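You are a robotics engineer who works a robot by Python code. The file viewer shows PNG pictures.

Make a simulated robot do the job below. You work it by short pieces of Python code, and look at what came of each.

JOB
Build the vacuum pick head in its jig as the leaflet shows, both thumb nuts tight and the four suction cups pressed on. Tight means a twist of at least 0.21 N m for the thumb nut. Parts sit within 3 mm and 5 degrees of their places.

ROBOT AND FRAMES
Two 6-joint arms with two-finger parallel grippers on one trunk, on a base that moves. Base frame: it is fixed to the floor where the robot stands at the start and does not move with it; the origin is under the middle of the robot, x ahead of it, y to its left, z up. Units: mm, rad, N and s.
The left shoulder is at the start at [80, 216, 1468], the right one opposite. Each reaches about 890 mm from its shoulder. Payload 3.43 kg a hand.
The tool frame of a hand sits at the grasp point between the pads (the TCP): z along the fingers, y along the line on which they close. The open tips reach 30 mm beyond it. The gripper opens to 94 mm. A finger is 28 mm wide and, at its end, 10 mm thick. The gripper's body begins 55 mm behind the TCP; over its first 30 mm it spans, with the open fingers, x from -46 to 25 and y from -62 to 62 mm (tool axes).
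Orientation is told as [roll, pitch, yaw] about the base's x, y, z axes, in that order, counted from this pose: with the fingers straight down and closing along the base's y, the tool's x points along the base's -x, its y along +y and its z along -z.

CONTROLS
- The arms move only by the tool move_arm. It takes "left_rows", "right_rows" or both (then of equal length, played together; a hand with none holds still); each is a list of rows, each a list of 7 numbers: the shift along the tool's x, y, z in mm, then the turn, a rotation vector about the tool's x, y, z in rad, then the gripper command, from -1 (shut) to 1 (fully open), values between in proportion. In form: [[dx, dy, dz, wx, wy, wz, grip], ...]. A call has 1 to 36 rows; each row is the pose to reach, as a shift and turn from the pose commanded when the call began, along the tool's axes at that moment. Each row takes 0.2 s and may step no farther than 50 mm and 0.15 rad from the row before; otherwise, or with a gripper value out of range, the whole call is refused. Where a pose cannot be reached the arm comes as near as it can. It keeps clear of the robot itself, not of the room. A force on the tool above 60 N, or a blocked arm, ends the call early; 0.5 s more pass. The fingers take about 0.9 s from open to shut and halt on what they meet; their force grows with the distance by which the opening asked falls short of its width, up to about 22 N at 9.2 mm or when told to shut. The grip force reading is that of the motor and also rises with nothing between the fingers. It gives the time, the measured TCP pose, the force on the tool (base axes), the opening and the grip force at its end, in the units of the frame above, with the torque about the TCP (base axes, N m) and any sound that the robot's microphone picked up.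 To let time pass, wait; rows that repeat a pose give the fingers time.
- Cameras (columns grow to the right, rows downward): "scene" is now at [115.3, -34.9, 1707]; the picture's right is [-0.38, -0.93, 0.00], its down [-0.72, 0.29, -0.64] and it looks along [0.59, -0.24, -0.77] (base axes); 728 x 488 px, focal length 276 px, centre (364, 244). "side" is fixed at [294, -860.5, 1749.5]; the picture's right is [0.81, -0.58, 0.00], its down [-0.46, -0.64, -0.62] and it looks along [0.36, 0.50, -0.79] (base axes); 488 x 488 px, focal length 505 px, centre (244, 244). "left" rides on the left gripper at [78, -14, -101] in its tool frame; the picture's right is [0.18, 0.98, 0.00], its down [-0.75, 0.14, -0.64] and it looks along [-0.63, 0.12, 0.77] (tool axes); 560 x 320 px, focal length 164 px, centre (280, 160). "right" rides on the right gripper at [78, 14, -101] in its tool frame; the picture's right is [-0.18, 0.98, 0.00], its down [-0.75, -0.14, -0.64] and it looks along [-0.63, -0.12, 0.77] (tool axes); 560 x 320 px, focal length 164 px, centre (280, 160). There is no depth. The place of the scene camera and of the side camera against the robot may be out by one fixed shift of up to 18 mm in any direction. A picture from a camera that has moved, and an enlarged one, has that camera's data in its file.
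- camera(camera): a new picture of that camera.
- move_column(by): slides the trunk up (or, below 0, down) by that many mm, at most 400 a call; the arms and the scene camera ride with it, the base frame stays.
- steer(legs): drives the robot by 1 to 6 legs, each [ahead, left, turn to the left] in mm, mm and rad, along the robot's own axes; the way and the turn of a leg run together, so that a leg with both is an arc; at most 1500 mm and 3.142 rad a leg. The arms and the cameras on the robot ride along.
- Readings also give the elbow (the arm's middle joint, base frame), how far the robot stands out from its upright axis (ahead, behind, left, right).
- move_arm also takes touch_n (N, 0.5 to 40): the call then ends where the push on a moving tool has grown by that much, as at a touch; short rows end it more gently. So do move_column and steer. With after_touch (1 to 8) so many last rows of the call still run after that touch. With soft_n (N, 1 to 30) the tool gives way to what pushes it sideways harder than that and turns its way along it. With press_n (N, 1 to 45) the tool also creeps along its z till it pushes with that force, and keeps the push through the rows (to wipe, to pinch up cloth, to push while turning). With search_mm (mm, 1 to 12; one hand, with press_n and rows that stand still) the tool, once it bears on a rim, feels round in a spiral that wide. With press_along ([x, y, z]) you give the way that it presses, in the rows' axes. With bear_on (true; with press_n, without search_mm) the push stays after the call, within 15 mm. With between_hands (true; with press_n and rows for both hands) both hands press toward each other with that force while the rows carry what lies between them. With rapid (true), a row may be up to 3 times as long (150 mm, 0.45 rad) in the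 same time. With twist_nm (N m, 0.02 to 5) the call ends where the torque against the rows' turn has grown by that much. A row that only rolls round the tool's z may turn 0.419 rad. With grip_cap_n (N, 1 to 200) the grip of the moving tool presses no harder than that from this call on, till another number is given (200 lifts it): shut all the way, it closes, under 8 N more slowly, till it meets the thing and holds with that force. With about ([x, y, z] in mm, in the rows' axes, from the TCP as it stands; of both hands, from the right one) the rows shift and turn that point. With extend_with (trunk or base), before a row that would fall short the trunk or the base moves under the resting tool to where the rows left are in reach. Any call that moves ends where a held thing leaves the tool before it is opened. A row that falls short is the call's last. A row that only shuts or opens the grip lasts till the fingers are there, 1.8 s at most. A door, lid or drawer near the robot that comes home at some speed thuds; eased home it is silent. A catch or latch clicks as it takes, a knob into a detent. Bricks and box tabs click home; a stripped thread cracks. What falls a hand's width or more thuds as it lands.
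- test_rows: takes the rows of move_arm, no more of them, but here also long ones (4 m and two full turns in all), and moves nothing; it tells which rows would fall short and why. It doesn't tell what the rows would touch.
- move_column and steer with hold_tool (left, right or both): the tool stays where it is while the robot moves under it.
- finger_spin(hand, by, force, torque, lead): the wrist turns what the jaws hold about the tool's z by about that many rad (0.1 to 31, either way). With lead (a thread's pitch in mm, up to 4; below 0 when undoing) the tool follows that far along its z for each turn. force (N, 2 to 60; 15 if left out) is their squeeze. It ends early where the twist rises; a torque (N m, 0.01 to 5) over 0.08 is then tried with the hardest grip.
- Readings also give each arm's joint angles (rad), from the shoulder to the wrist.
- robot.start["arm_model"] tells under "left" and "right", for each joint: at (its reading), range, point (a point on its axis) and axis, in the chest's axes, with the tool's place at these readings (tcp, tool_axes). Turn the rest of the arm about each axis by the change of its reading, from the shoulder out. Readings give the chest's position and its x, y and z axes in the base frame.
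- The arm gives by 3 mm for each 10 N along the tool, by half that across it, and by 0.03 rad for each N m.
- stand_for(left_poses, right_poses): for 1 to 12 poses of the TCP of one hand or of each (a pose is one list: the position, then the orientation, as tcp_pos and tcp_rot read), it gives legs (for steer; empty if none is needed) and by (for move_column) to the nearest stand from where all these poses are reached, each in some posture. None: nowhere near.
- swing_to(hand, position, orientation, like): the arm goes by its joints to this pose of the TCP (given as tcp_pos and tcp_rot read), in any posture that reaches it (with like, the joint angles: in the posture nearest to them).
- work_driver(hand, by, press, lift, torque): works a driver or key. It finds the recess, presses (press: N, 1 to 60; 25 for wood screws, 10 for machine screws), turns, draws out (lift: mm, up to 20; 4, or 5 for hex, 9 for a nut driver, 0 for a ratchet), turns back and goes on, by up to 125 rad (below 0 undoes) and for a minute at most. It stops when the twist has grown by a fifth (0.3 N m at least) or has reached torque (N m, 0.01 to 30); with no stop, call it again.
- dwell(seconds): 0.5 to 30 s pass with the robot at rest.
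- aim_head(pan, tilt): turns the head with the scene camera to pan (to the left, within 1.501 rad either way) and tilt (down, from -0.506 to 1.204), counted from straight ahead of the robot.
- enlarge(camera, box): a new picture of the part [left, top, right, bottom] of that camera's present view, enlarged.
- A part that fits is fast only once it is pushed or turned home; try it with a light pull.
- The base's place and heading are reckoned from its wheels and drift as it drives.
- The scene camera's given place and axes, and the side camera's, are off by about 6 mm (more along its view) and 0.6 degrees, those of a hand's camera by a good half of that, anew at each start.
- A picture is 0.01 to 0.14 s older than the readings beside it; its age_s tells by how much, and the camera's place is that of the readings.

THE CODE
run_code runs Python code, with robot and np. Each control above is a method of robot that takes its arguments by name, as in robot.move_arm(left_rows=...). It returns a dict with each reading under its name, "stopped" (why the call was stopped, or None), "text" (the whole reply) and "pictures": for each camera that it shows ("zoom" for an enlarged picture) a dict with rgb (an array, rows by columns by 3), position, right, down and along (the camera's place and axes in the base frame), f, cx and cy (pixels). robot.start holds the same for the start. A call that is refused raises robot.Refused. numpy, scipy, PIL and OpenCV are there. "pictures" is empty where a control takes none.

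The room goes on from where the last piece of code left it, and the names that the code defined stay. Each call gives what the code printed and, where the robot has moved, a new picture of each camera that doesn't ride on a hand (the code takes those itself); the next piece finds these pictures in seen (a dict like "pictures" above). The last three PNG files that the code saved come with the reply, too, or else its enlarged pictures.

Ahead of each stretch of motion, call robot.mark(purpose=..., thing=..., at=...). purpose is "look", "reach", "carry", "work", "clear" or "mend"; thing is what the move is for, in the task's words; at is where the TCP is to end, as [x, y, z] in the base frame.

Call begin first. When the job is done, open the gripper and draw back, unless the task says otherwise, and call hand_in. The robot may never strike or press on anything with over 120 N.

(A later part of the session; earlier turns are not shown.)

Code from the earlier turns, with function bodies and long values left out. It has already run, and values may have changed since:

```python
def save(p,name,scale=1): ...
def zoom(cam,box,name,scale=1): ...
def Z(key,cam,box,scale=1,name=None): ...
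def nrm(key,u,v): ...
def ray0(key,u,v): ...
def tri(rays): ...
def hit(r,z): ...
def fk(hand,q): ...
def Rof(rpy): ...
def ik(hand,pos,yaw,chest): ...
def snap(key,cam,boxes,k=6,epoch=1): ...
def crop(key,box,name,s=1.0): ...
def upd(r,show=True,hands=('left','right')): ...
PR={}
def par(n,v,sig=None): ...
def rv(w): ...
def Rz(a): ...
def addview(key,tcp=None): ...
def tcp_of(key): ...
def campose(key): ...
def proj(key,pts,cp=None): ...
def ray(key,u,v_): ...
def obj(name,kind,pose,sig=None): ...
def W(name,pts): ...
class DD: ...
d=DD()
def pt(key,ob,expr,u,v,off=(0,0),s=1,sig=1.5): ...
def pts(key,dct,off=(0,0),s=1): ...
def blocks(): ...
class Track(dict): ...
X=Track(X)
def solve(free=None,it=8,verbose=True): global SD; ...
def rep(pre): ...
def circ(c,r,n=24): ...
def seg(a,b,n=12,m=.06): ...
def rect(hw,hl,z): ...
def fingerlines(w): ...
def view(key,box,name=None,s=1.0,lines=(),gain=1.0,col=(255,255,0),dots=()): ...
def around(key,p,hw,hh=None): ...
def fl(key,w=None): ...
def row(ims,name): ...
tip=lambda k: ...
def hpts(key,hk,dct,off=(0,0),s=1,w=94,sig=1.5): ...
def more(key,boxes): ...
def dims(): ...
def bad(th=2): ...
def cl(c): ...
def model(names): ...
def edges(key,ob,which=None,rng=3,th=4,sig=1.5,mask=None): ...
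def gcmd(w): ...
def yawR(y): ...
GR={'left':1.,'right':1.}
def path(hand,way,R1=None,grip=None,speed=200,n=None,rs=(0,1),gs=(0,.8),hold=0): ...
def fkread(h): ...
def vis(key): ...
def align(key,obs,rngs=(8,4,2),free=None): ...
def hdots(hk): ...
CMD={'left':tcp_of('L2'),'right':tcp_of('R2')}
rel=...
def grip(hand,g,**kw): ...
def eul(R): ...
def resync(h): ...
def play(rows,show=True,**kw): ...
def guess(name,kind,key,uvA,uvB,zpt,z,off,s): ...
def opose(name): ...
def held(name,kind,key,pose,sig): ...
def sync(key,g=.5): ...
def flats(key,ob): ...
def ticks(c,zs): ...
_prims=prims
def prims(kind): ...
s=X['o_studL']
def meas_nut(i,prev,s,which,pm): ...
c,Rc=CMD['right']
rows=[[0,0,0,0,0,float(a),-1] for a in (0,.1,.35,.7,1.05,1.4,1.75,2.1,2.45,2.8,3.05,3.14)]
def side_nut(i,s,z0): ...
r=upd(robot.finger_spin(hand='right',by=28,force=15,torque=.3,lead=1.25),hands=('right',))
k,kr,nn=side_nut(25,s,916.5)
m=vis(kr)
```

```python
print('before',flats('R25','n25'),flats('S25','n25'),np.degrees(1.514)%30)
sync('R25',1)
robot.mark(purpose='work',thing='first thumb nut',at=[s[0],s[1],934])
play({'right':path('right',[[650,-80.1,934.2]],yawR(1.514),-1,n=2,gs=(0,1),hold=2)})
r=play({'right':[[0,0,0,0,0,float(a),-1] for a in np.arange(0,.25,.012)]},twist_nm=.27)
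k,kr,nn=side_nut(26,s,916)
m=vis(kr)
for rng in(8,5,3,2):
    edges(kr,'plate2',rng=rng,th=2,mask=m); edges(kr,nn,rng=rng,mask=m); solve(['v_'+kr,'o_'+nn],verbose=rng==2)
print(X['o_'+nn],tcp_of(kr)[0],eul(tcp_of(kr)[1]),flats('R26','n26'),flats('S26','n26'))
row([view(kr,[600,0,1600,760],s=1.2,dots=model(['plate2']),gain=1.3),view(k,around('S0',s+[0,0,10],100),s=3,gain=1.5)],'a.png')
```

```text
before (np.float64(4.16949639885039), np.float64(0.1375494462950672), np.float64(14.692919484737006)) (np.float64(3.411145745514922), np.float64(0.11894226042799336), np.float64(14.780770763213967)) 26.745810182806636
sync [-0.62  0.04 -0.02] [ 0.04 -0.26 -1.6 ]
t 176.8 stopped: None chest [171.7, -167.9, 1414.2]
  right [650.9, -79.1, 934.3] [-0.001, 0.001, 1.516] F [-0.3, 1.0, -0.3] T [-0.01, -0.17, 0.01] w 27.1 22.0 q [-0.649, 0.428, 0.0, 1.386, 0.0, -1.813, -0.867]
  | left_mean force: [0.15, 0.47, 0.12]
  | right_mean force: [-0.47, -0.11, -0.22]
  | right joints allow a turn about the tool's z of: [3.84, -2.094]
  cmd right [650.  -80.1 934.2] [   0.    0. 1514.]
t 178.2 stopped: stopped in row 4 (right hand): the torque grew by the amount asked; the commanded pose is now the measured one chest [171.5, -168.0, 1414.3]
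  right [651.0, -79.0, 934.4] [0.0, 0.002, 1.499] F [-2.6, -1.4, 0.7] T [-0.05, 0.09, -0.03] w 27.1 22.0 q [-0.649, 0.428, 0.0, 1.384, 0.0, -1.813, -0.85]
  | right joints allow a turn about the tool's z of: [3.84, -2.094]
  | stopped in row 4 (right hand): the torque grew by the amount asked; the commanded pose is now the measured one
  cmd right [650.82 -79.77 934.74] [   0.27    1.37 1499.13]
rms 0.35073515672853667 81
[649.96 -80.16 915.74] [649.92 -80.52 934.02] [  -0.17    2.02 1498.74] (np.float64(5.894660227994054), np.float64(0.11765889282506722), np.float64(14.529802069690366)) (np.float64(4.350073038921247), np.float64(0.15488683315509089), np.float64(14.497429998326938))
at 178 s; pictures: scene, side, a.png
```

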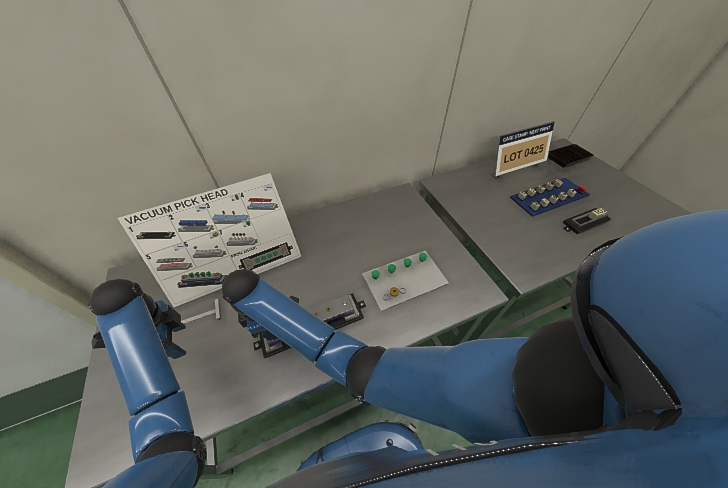

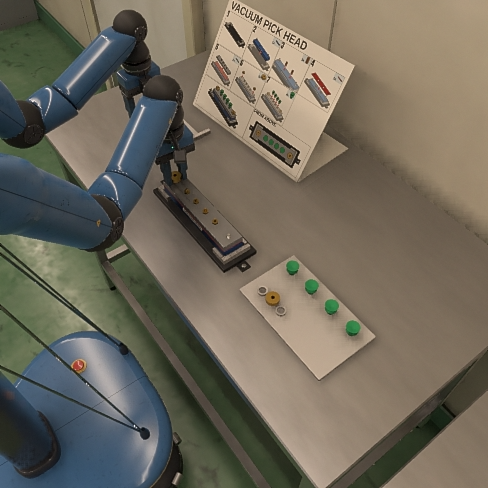

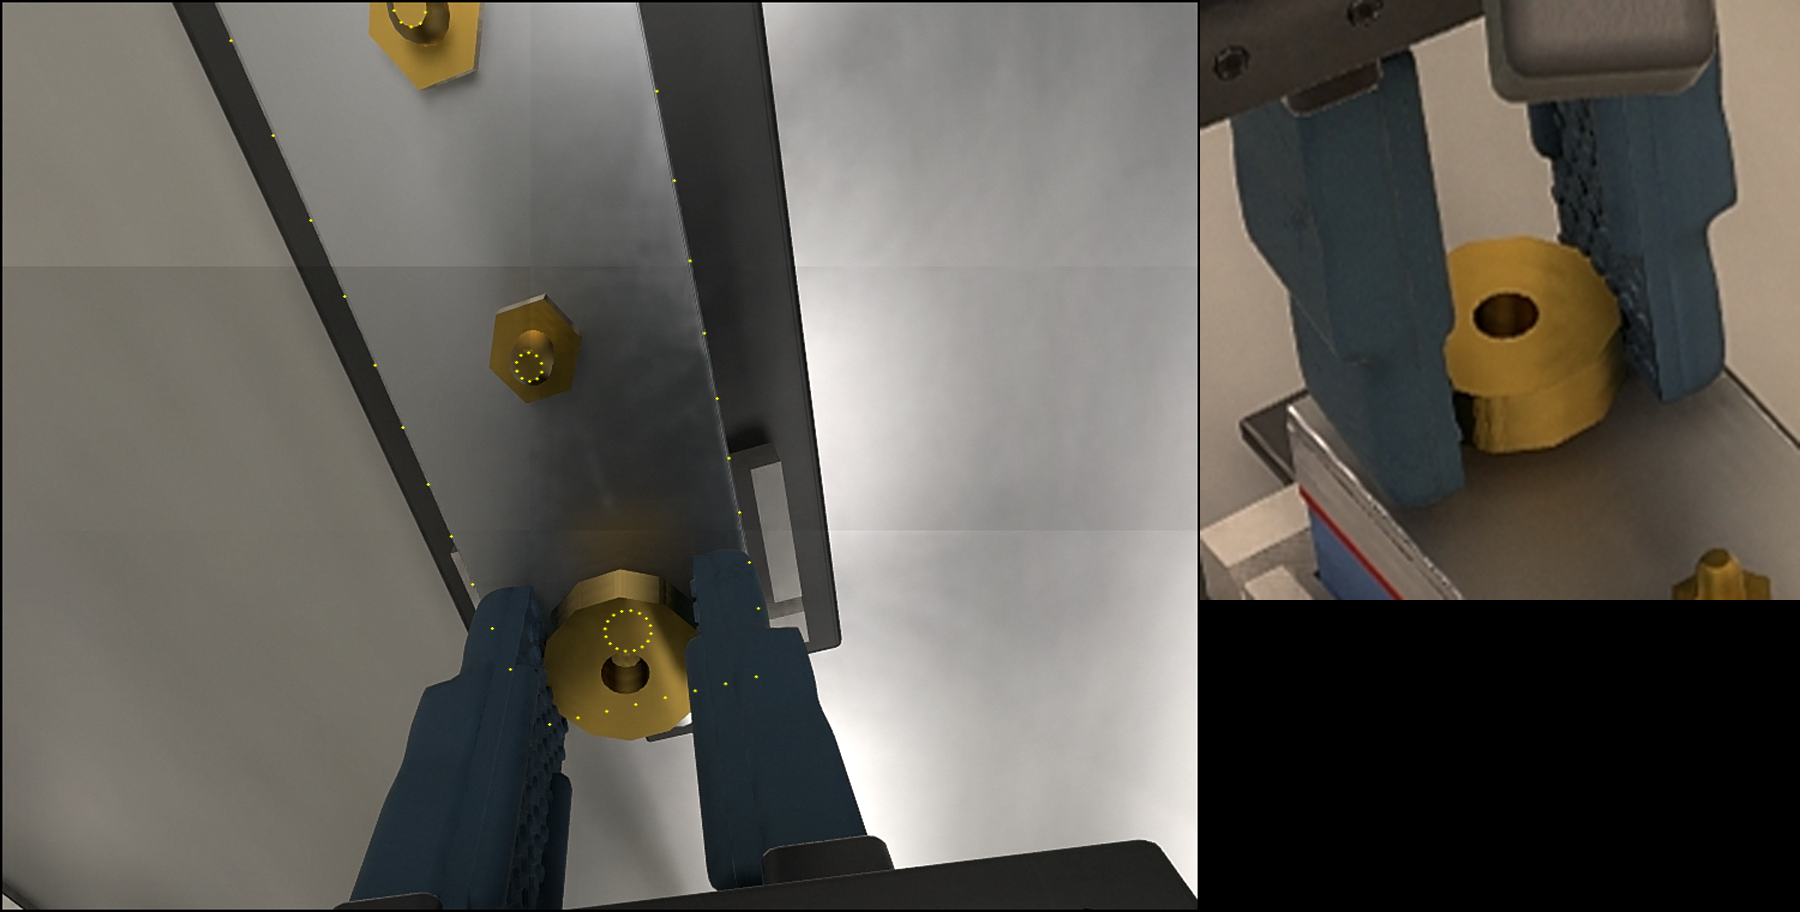

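```python
sync('R26',1); c=CMD['right'][0]; n=X['o_nutA']; yA=np.radians(94)
robot.mark(purpose='clear',thing='first thumb nut',at=[c[0],c[1],960])
grip('right',gcmd(42))
robot.mark(purpose='reach',thing='second thumb nut',at=[n[0],n[1],n[2]+19.5])
rows=path('right',[[c[0],c[1],970],[652,-270,960],[n[0]-1,n[1],950],[n[0]-1,n[1],n[2]+37]],yawR(yA),n=18,rs=(.2,.9))
t=robot.test_rows(right_rows=rows)['text'];print(t)
if 'short' not in t:
    play({'right':rows})
    snap('R27','right',[[100,0,460,190]],k=4); addview('R27'); align('R27',['nutA','cup2','cup3'],(10,5,3,2))
    print(tcp_of('R27')[0],eul(tcp_of('R27')[1]),rel('R27','nutA')[0])
    snap('S27','side',[[148,150,262,278]]); snap('C27','scene',[[250,280,370,361]]); addview('C27')
    def jigview(k):
        for rng in(4,2):
            edges(k,'jig',rng=rng,mask=lambda P3,uv:P3[2]>870 and(P3[0]<625 or abs(P3[1]+188)>134)); solve(['v_'+k],verbose=False)
    jigview('C27')
    view('R27',[400,0,1840,760],'a.png',1.1,dots=model(['nutA','cup1','cup2','cup3','cup4']),gain=1.3)
    view('S27',[888,900,1572,1668],'b.png',1.5,dots=model(['plate2','studR']),gain=1.3)
    view('C27',[1500,1680,2220,2166],'c.png',2,dots=model(['plate2','studR']),gain=1.3)
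```

```text
sync [-0.9  -0.74 -0.72] [-0.44  0.65 -0.39]
t 178.8 stopped: None chest [171.9, -167.8, 1414.2]
  right [651.4, -78.9, 934.0] [0.002, 0.002, 1.499] F [-0.2, -0.1, -0.1] T [0.0, -0.01, 0.01] w 42.3 0.1 q [-0.649, 0.429, 0.0, 1.382, -0.002, -1.813, -0.85]
  | left_mean force: [-0.34, -0.13, -0.17]
  | right_mean force: [-0.85, -0.18, 0.09]
  | right joints allow a turn about the tool's z of: [3.84, -2.094]
  cmd right [649.92 -80.52 934.02] [  -0.17    2.02 1498.74]
every row is in reach
t 182.7 stopped: None chest [171.7, -168.0, 1414.3]
  right [649.0, -459.3, 907.6] [0.0, 0.001, 1.638] F [-0.3, -0.2, -0.5] T [0.02, 0.03, 0.02] w 42.3 0.0 q [0.188, 0.147, 0.0, 1.71, 0.0, -1.855, -1.826]
  | right joints allow a turn about the tool's z of: [4.712, -1.047]
  cmd right [ 648.25 -459.    909.8 ] [   0.      0.   1640.61]
rms 0.3168698661511582 174
R27 {'nutA': 74, 'cup2': 59, 'cup3': 41} [array([ 0.14,  0.54, -0.09,  0.29, -0.47,  0.25])]
[ 649.03 -458.73  909.01] [  -0.05   -0.12 1637.38] [ 0.29 -0.2  36.2 ]
a.png R27 off [400, 0] s 1.1
b.png S27 off [888, 900] s 1.5
c.png C27 off [1500, 1680] s 2
at 183 s; pictures: scene, side, a.png, b.png, c.png
```

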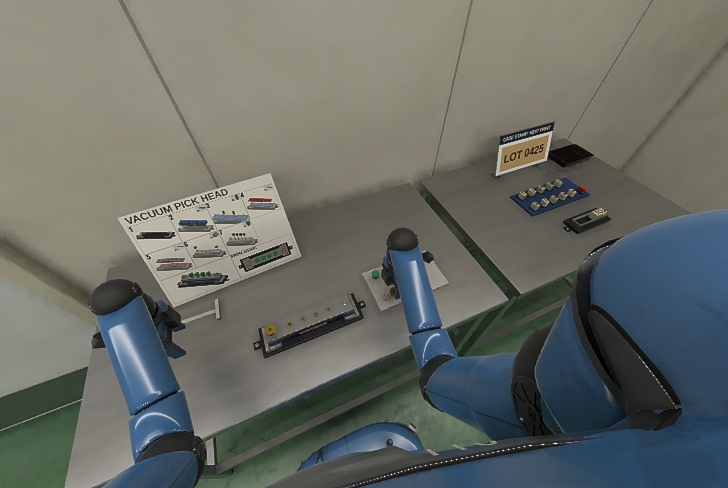

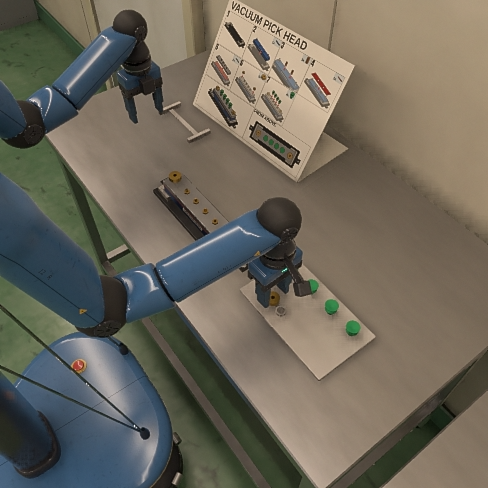

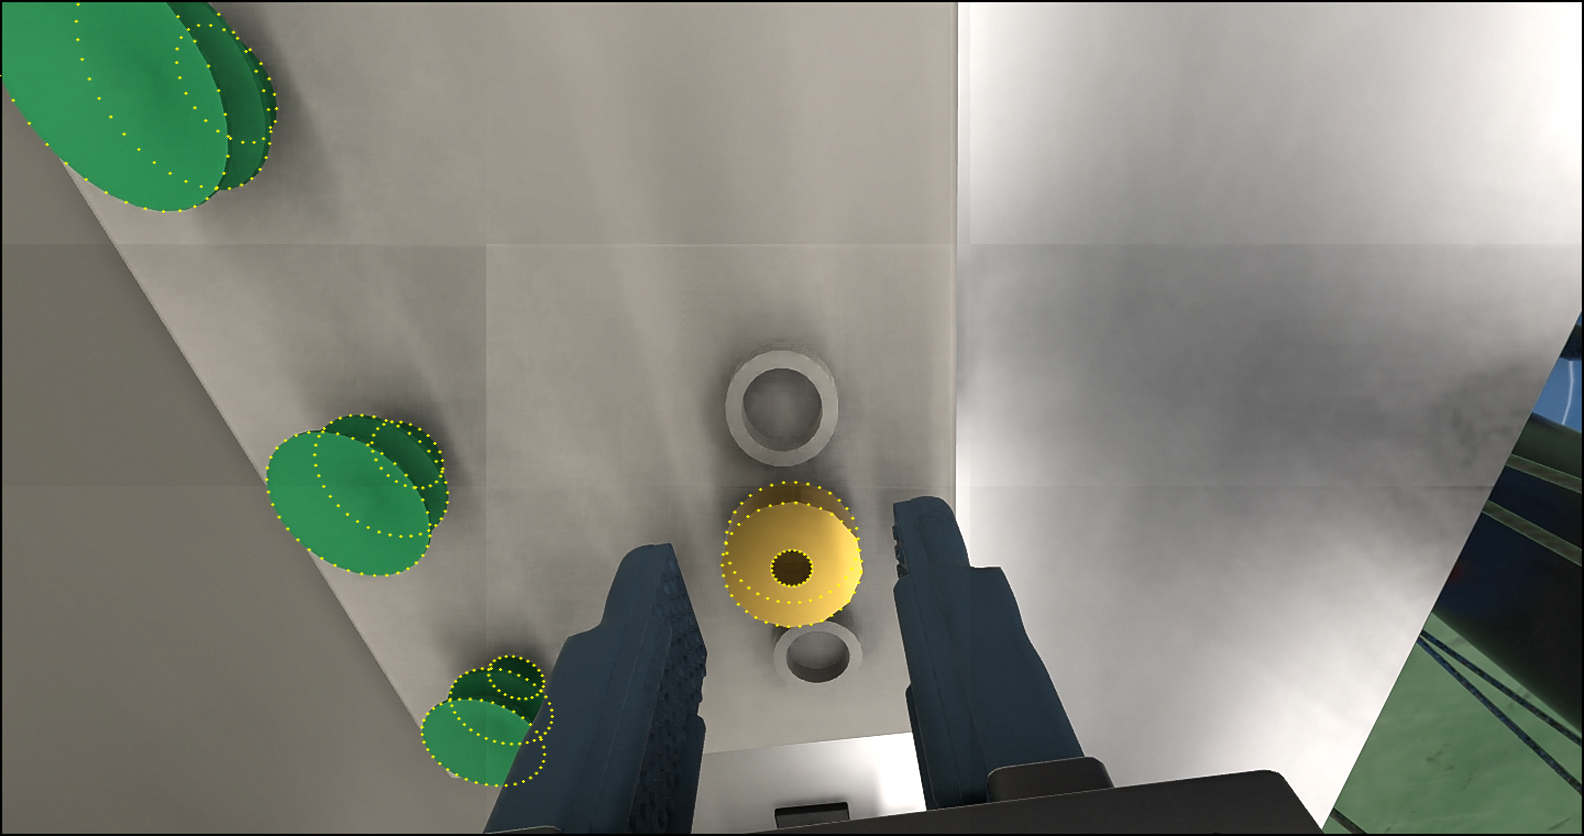

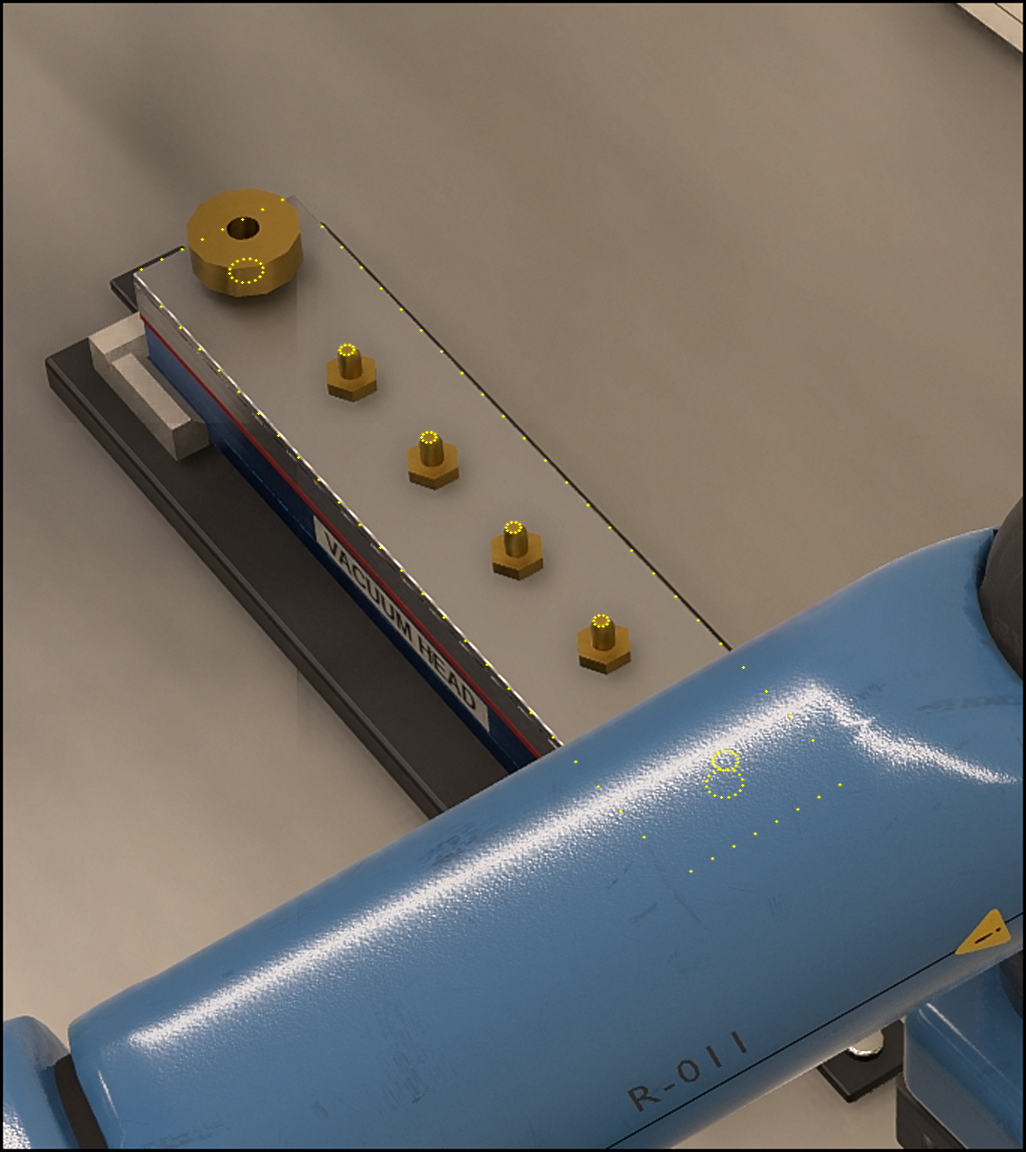

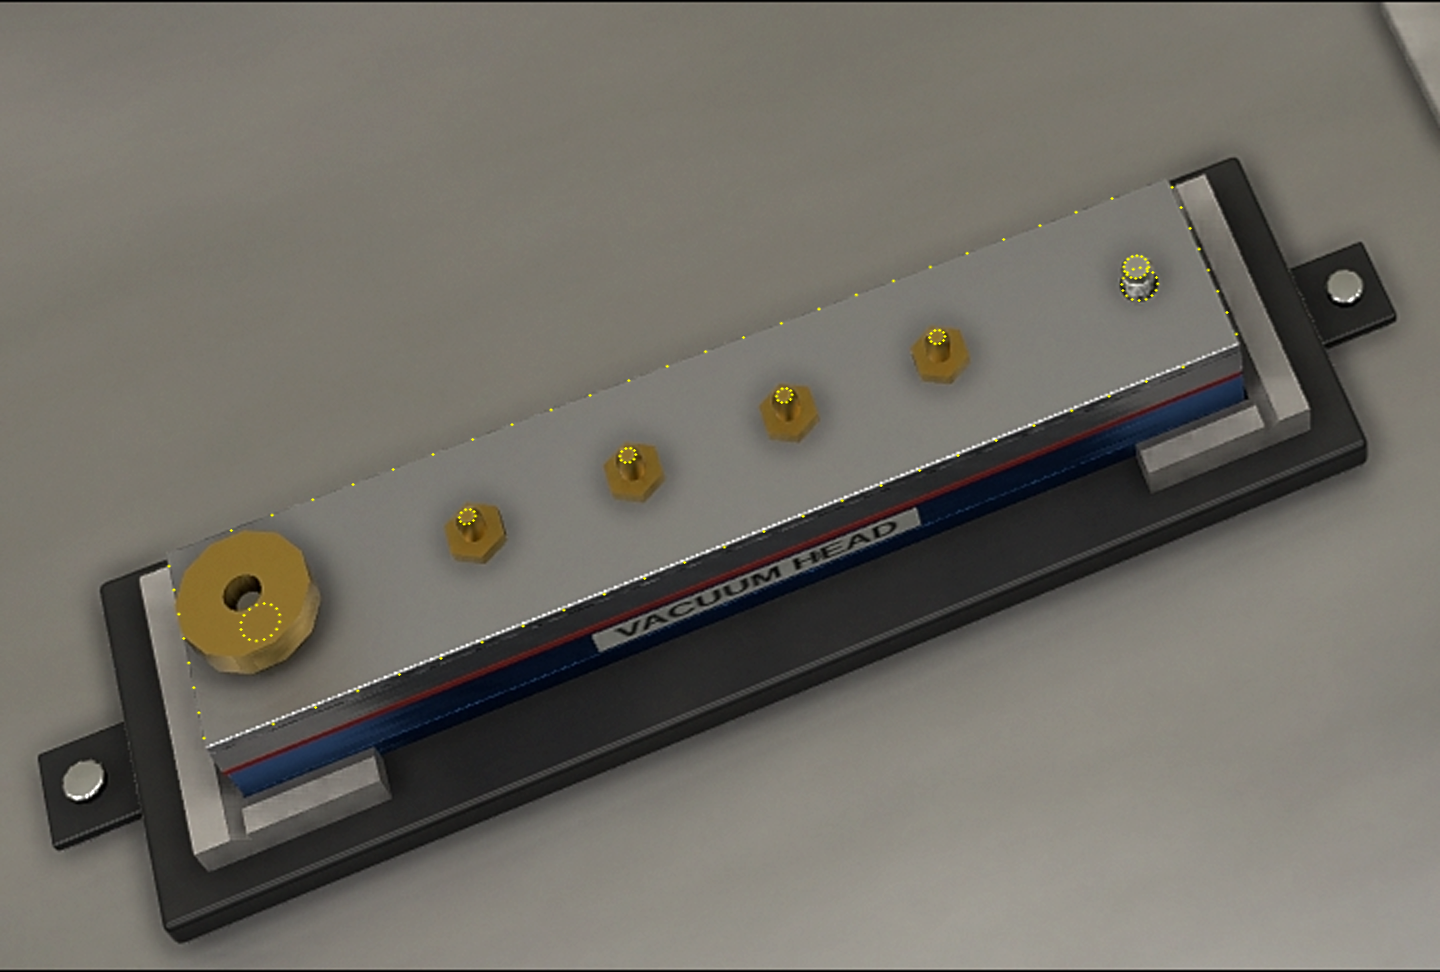

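```python
sync('R27'); n=X['o_nutA']; s=X['o_studR']
robot.mark(purpose='reach',thing='second thumb nut',at=[n[0],n[1],n[2]+19.5])
play({'right':path('right',[[n[0],n[1],n[2]+19.5]],yawR(yA),n=4)})
r=grip('right',-1)
if 25<r['right_grip_width']<32:
    robot.mark(purpose='carry',thing='second thumb nut onto the right stud',at=[s[0],s[1],940.5])
    rows=path('right',[[n[0],n[1],950],[s[0],s[1]-60,960],[s[0]+.5,s[1],960],[s[0]+.5,s[1],s[2]+35.5+3.5]],n=14,hold=1)
    t=robot.test_rows(right_rows=rows)['text'];print(t)
    if 'short' not in t:
        r=play({'right':rows})
        def meas_nut(i,prev,s):
            k='R%d'%i; hn='hn%d'%i
            snap(k,'right',[[180,0,400,190]],k=6); addview(k,CMD['right']); PR['v_'+k]=(np.zeros(6),np.array([1,1,1,2,2,2.]))
            u=proj('S0',s)/6; snap('S%d'%i,'side',[[u[0]-40,u[1]-50,u[0]+41,u[1]+31]])
            held(hn,'nut',k,prev,[1,1,1,1,20,20]); align(k,[hn],(10,6,3,2),free=['o_'+hn]); m=vis(k)
            for rng in(10,6,3,2):
                edges(k,'jig',rng=rng,mask=lambda P3,uv:m(P3,uv) and P3[2]>870 and P3[1]<-280 and (P3[0]<625 or P3[1]<-322))
                edges(k,'bolt',rng=rng)
                if rng<5: edges(k,'plate2',which=[0,1,2],rng=rng,th=2,mask=lambda P3,uv:m(P3,uv) and P3[1]<-290)
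                edges('S%d'%i,hn,which=[0],rng=min(rng,4)); solve(['v_'+k,'o_'+hn],verbose=rng==2)
            print(X['v_'+k],X['o_'+hn],tcp_of(k)[0],eul(tcp_of(k)[1]),W(hn,[[0,0,0],[0,0,-16]])-s)
            row([view(k,[1080,0,2400,1140],s=.9,dots=model(['plate2','jig','bolt',hn]),gain=1.3),view('S%d'%i,around('S0',s+[0,0,10],100),s=3,dots=model([hn]),gain=1.5)],'a.png')
        def prims(kind):
            if kind=='stud': return [circ([0,0,0],d.rst,16)]
            if kind=='bolt': return [circ([0,0,-.5],4.5,16)]
            return _prims(kind)
        obj('bolt','bolt',W('jig',[0,-d.jby,d.jbz]),[.1,.1,.1])
        meas_nut(28,[0,0,-19.5,0,0,0],s)
```

```text
sync [ 0.78  0.27 -0.8 ] [-0.05 -0.12 -3.22]
t 183.8 stopped: None chest [171.7, -168.0, 1414.3]
  right [649.6, -459.2, 893.0] [0.001, 0.001, 1.649] F [-0.4, -0.3, 0.2] T [-0.03, 0.0, -0.01] w 42.3 0.1 q [0.188, 0.143, 0.0, 1.665, 0.0, -1.806, -1.836]
  | right joints allow a turn about the tool's z of: [4.712, -1.047]
  cmd right [ 649.25 -459.    892.3 ] [   0.      0.   1640.61]
t 185.0 stopped: None chest [171.6, -167.9, 1414.3]
  right [649.8, -459.1, 893.5] [0.001, 0.001, 1.649] F [-0.4, -0.8, 1.2] T [0.01, 0.06, -0.04] w 27.1 22.2 q [0.188, 0.143, 0.0, 1.663, 0.0, -1.808, -1.836]
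  | left_mean force: [-0.12, 0.12, 0.18]
  | right_mean force: [-0.03, 0.14, 0.5]
  | right joints allow a turn about the tool's z of: [4.712, -1.047]
  cmd right [ 649.25 -459.    892.3 ] [   0.      0.   1640.61]
every row is in reach
t 188.4 stopped: None chest [171.7, -167.9, 1414.2]
  right [655.1, -295.1, 948.3] [0.001, 0.001, 1.649] F [0.0, -0.1, -1.0] T [-0.01, 0.02, 0.02] w 27.1 22.4 q [-0.215, 0.192, 0.0, 1.777, 0.0, -1.969, -1.433]
  | right joints allow a turn about the tool's z of: [4.363, -1.571]
  cmd right [ 654.42 -295.69  947.82] [   0.      0.   1640.61]
rms 0.39276183088747124 56
R28 {'hn28': 56} [array([  0.07,  -1.07, -20.52,   0.  ,  -2.67,   2.1 ])]
rms 0.39138401429290814 115
[ 0.03  0.04  0.29 -0.18 -0.2   0.  ] [  0.08  -1.06 -20.49   0.    -2.1    2.79] [ 654.5  -295.54  948.62] [   0.31    0.22 1645.13] [[ 0.42  1.2  19.31]
 [ 0.46  1.23  3.31]]
at 188 s; pictures: scene, side, a.png
```

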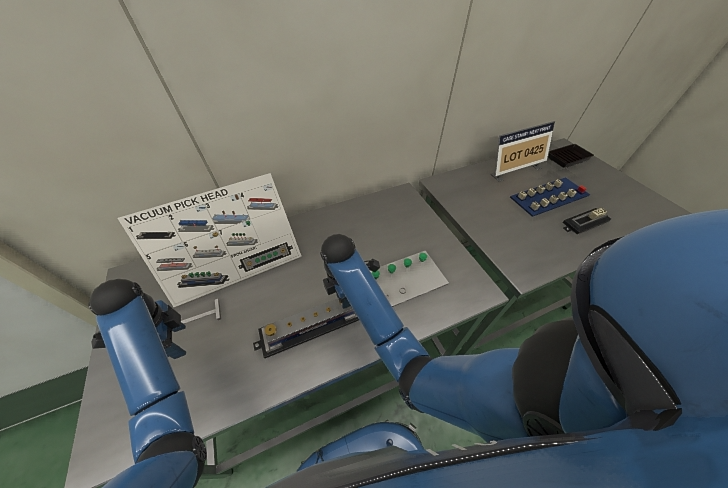

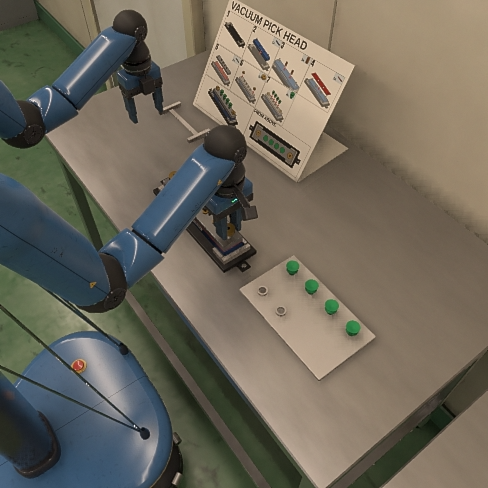

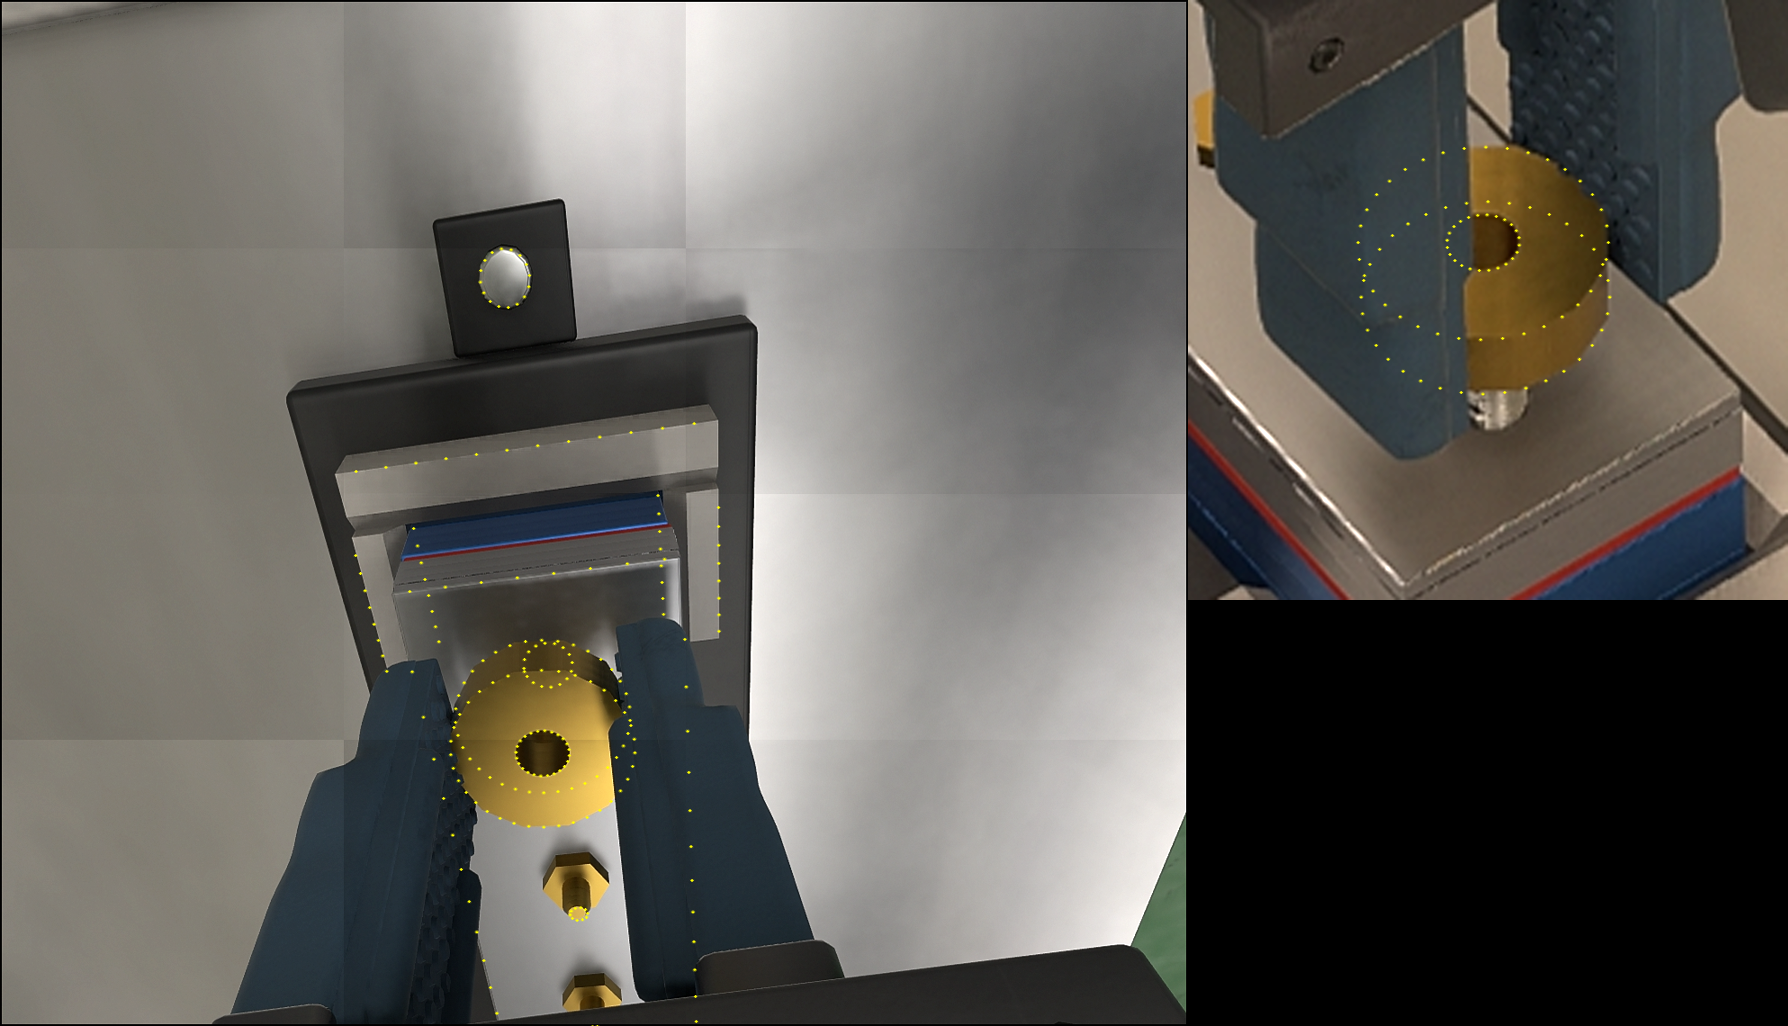

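```python
sync('R28',0); c,Rc=CMD['right']
rows=[[float(a) for a in np.r_[Rc.T@np.array([-.45*f_,-1.2*f_,-z]),0,0,0,-1]] for z,f_ in zip([.5,1.2,2,3,4,5,6,7,8,9,10],[.7]+[1]*10)]
r=play({'right':rows},touch_n=3)
meas_nut(29,X['o_hn28'],s)
```

```text
sync [0.08 0.15 0.8 ] [0.31 0.22 4.52]
t 190.8 stopped: stopped in row 10 (right hand): the force on the tool changed by as much as was asked; the commanded pose now lies on the row's line, as far along as the tool got chest [171.9, -168.0, 1414.2]
  right [653.6, -296.4, 941.0] [0.002, 0.001, 1.649] F [-0.4, -0.2, -1.6] T [0.02, 0.07, -0.02] w 27.1 21.5 q [-0.209, 0.185, 0.0, 1.765, 0.0, -1.951, -1.436]
  | right joints allow a turn about the tool's z of: [4.363, -1.571]
  | stopped in row 10 (right hand): the force on the tool changed by as much as was asked; the commanded pose now lies on the row's line, as far along as the tool got
  cmd right [ 653.94 -297.22  942.04] [   1.55    0.61 1647.13]
rms 0.3542869967005297 54
R29 {'hn29': 54} [array([  0.03,  -1.23, -20.76,   0.  ,   2.24,   3.21])]
rms 0.33619525342241874 112
[ 0.05 -0.43 -0.19 -0.77  0.31 -1.65] [  0.03  -1.25 -20.79   0.     2.1    3.49] [ 653.78 -297.41  941.63] [   1.49    0.8  1645.65] [[-0.29 -0.5  12.01]
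 [-0.25 -0.54 -3.99]]
at 191 s; pictures: scene, side, a.png
```

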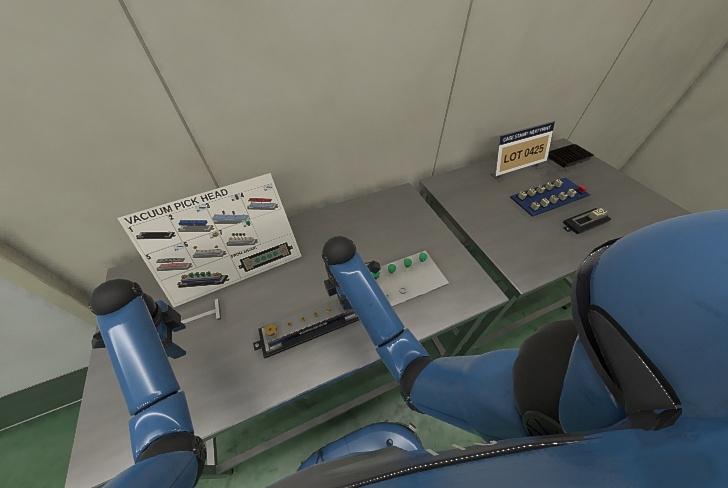

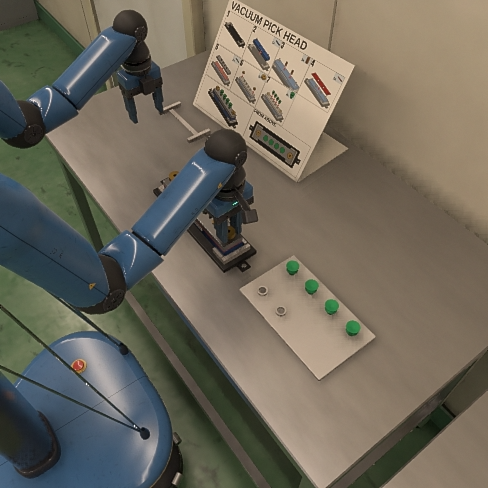

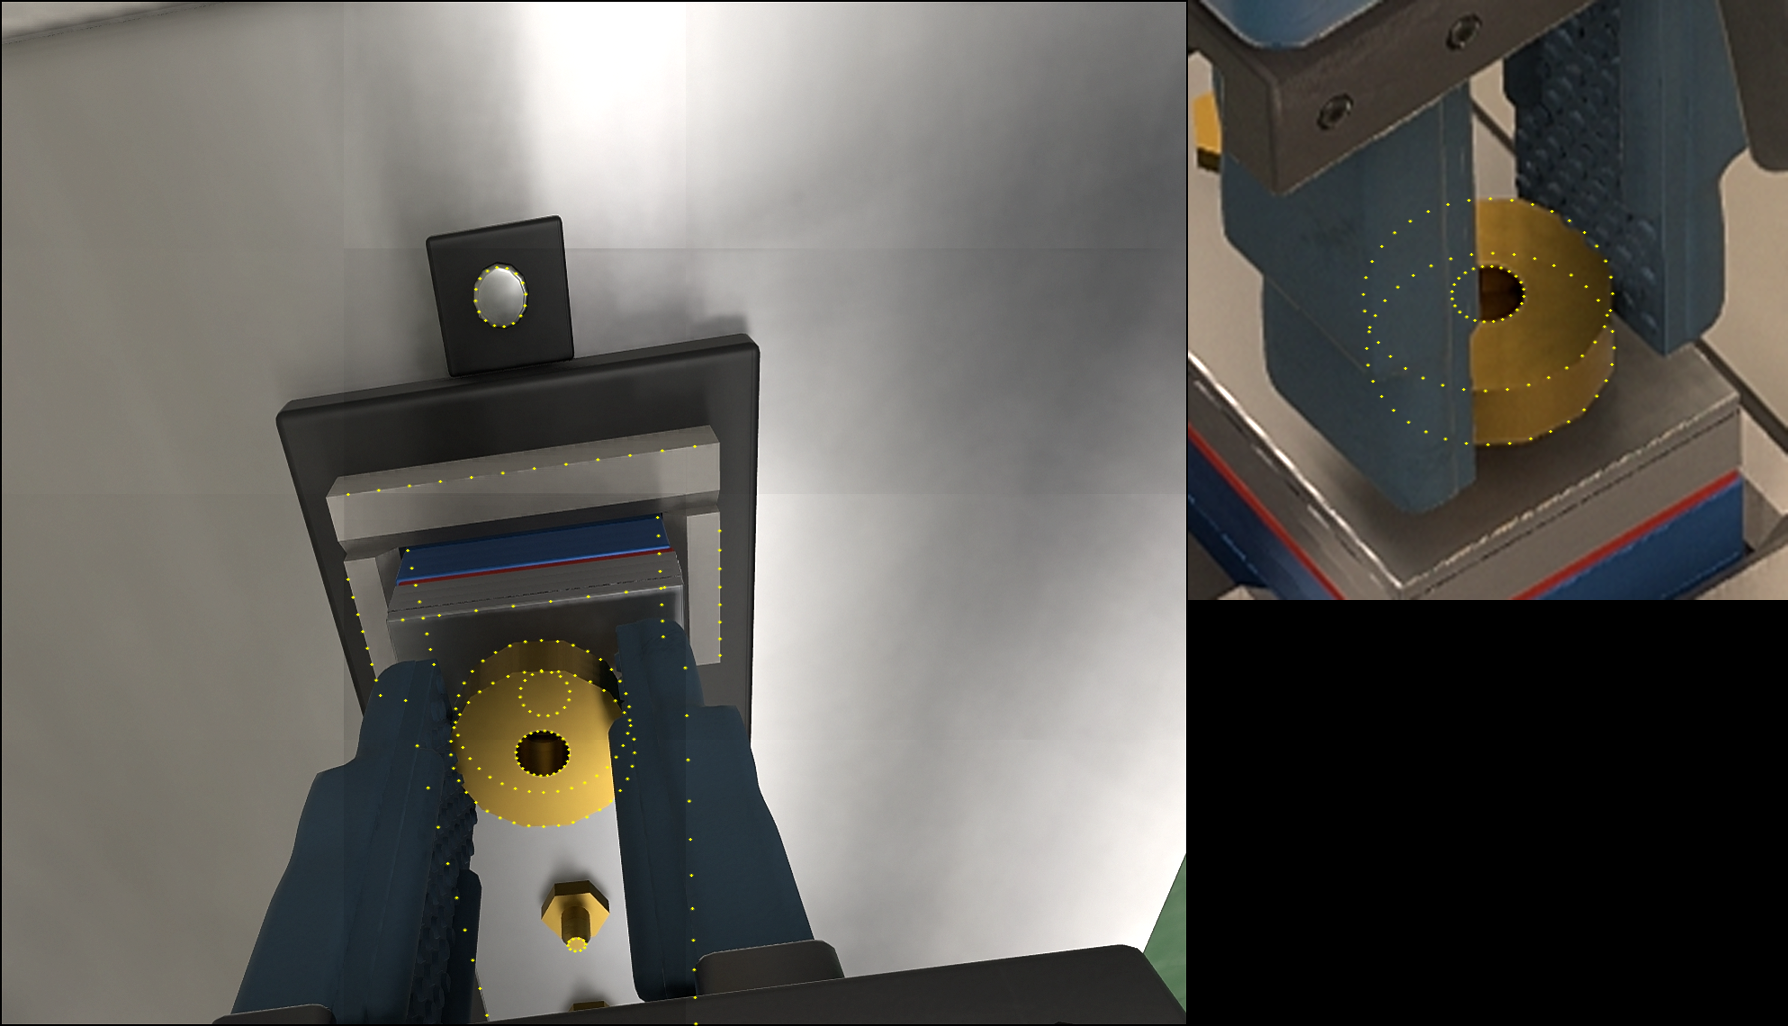

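```python
sync('R29',1)
robot.mark(purpose='work',thing='second thumb nut',at=[s[0],s[1],935])
ang=np.r_[.05,np.linspace(.16,3.06,21),3.14]
r=play({'right':[[0,0,0,0,0,float(a),-1] for a in ang]},press_n=3,twist_nm=.18,about=[-1.2,0,0])
def after_nut(i,z0):
    k,kr,nn=side_nut(i,s,z0); m=vis(kr)
    for rng in(10,6,3,2):
        edges(kr,'plate2',which=[6,7,8,9] if rng>4 else None,rng=rng,th=2,mask=lambda P3,uv:m(P3,uv) and np.linalg.norm(P3[:2]-s[:2])>16); edges(kr,nn,rng=rng,mask=m); solve(['v_'+kr,'o_'+nn],verbose=rng==2)
    print(X['o_'+nn],tcp_of(kr)[0],eul(tcp_of(kr)[1]))
    row([view(kr,[600,0,1600,760],s=1.2,dots=model(['plate2',nn]),gain=1.3),view(k,around('S0',s+[0,0,10],100),s=3,dots=model([nn]),gain=1.5)],'a.png')
after_nut(30,920.2)
```

```text
sync [-0.16 -0.19 -0.41] [-0.06  0.2  -1.49]
t 195.8 stopped: None chest [171.2, -167.9, 1414.3]
  right [653.8, -294.8, 940.7] [0.0, 0.001, -1.495] F [0.0, -0.3, 3.2] T [0.0, 0.0, 0.01] w 27.1 22.2 q [-0.216, 0.183, 0.0, 1.763, 0.0, -1.944, 1.712]
  | right joints allow a turn about the tool's z of: [1.222, -4.712]
  cmd right [ 653.55 -294.95  941.34] [    1.18     0.53 -1495.37]
rms 0.37149118052753827 72
[ 653.3  -295.81  920.69] [ 653.07 -294.87  940.98] [    0.27    -0.2  -1493.97]
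at 196 s; pictures: scene, side, a.png
```

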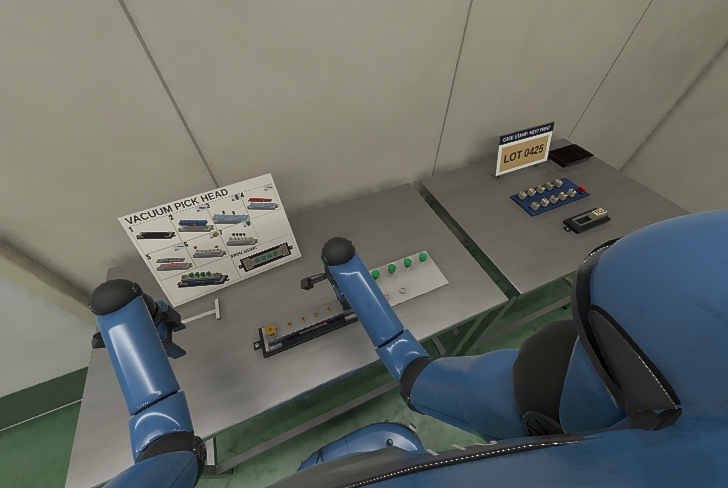

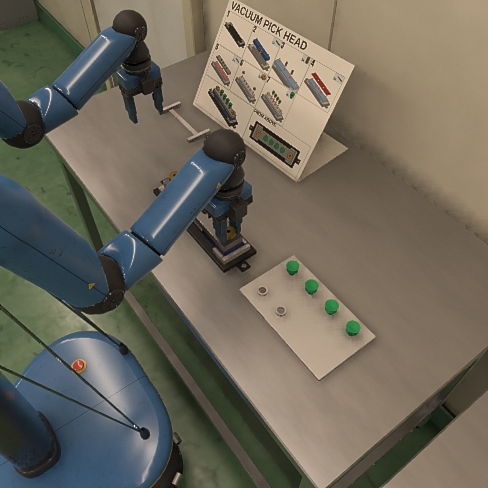

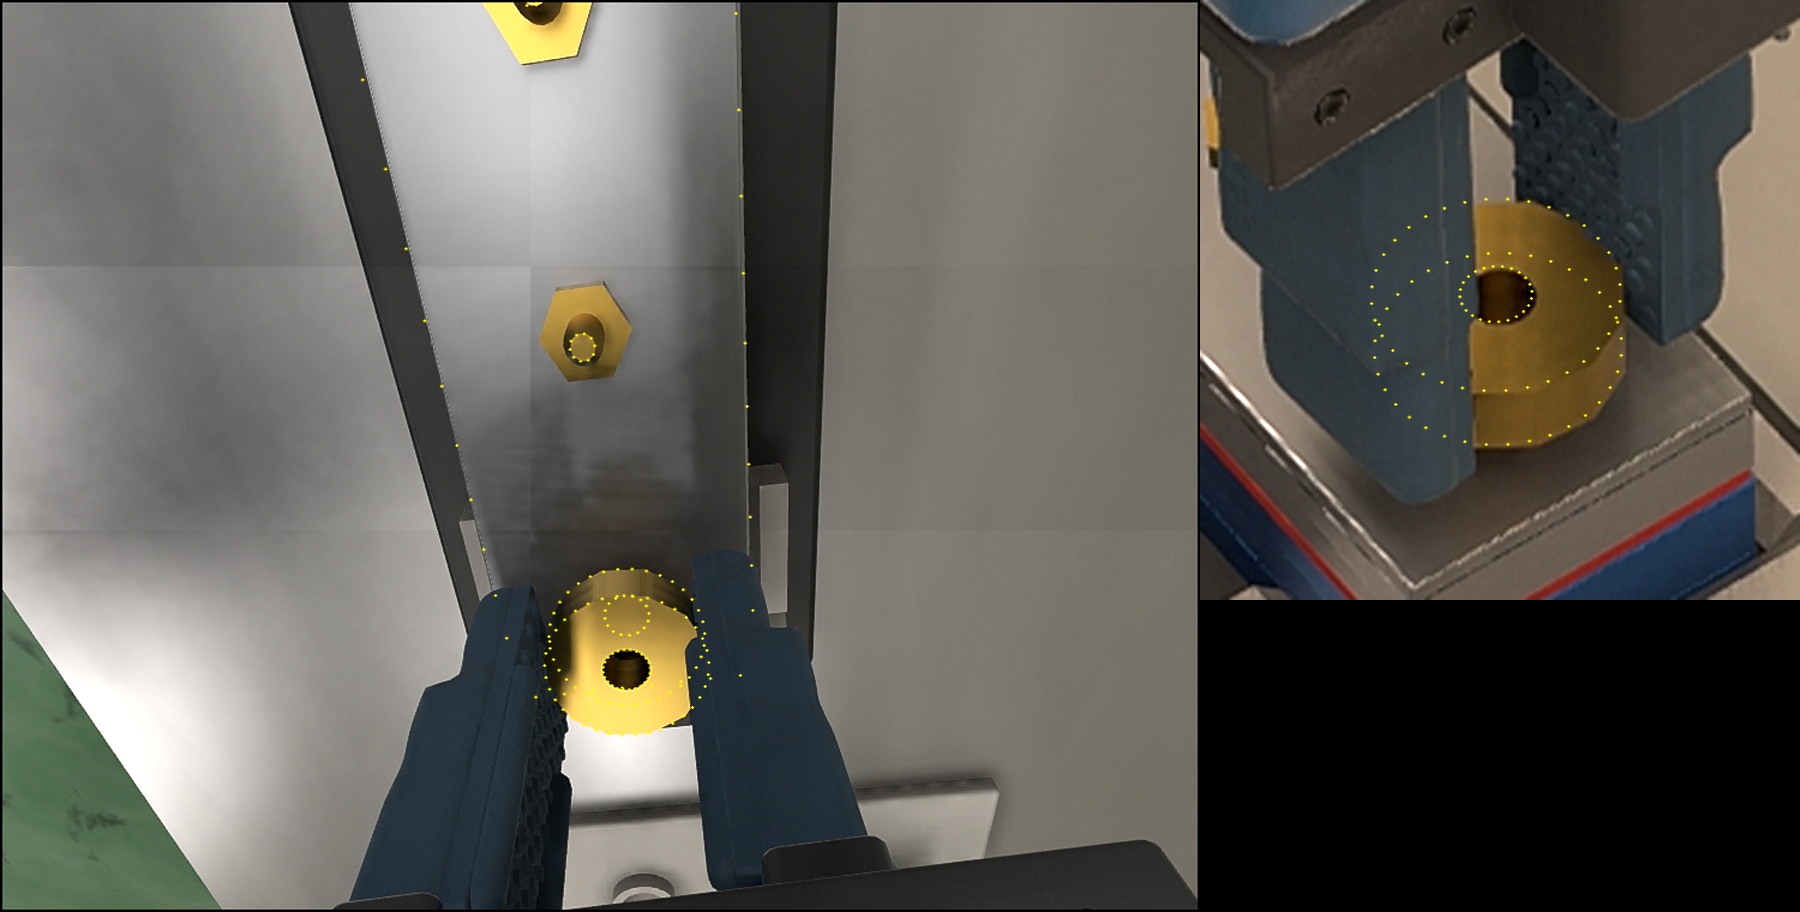

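```python
sync('R30',1); c,Rc=CMD['right']; sh=[float(a) for a in Rc.T@np.array([.4,-1.0,.3])]; g=gcmd(38)
robot.mark(purpose='work',thing='second thumb nut',at=[s[0],s[1],935])
rows=[[0,0,0,0,0,0,g],[0,0,0,0,0,0,g],sh+[0,0,-.1,g]]+[sh+[0,0,float(-a),g] for a in(.4,.8,1.2,1.6,2.0,2.4,2.75,3.0,3.14)]
play({'right':rows})
r=upd(robot.finger_spin(hand='right',by=28,force=15,torque=.3,lead=1.25),hands=('right',)); resync('right'); GR['right']=gcmd(r['right_grip_width'])
after_nut(31,915.9)
```

```text
sync [-0.48  0.08 -0.36] [-0.92 -0.73  1.4 ]
t 199.2 stopped: None chest [171.8, -168.0, 1414.2]
  right [654.2, -295.1, 939.3] [0.001, -0.004, 1.65] F [0.5, -0.3, 0.4] T [-0.02, -0.01, 0.01] w 38.4 0.1 q [-0.211, 0.185, 0.0, 1.761, 0.003, -1.944, -1.436]
  | right joints allow a turn about the tool's z of: [4.363, -1.571]
  cmd right [ 653.47 -295.87  941.28] [  -0.27    0.2  1646.03]
t 271.0 stopped: the twist at the wrist rose to the torque asked for chest [171.9, -168.0, 1414.2]
  right [655.3, -295.0, 933.9] [0.004, -0.003, 0.442] F [-0.6, -0.5, -0.2] T [0.02, 0.0, 0.0] w 42.2 0.1 q [-0.211, 0.182, 0.0, 1.744, 0.005, -1.923, -0.232]
  | left_mean force: [-0.01, 0.07, -0.15]
  | right_mean force: [-0.11, -0.13, 0.26]
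  | fingers rolled: 27.349
  | strokes: 12
rms 0.3351069583620929 102
[ 653.84 -295.56  915.53] [ 654.93 -295.26  933.91] [  3.32  -3.18 443.59]
at 271 s; pictures: scene, side, a.png
```

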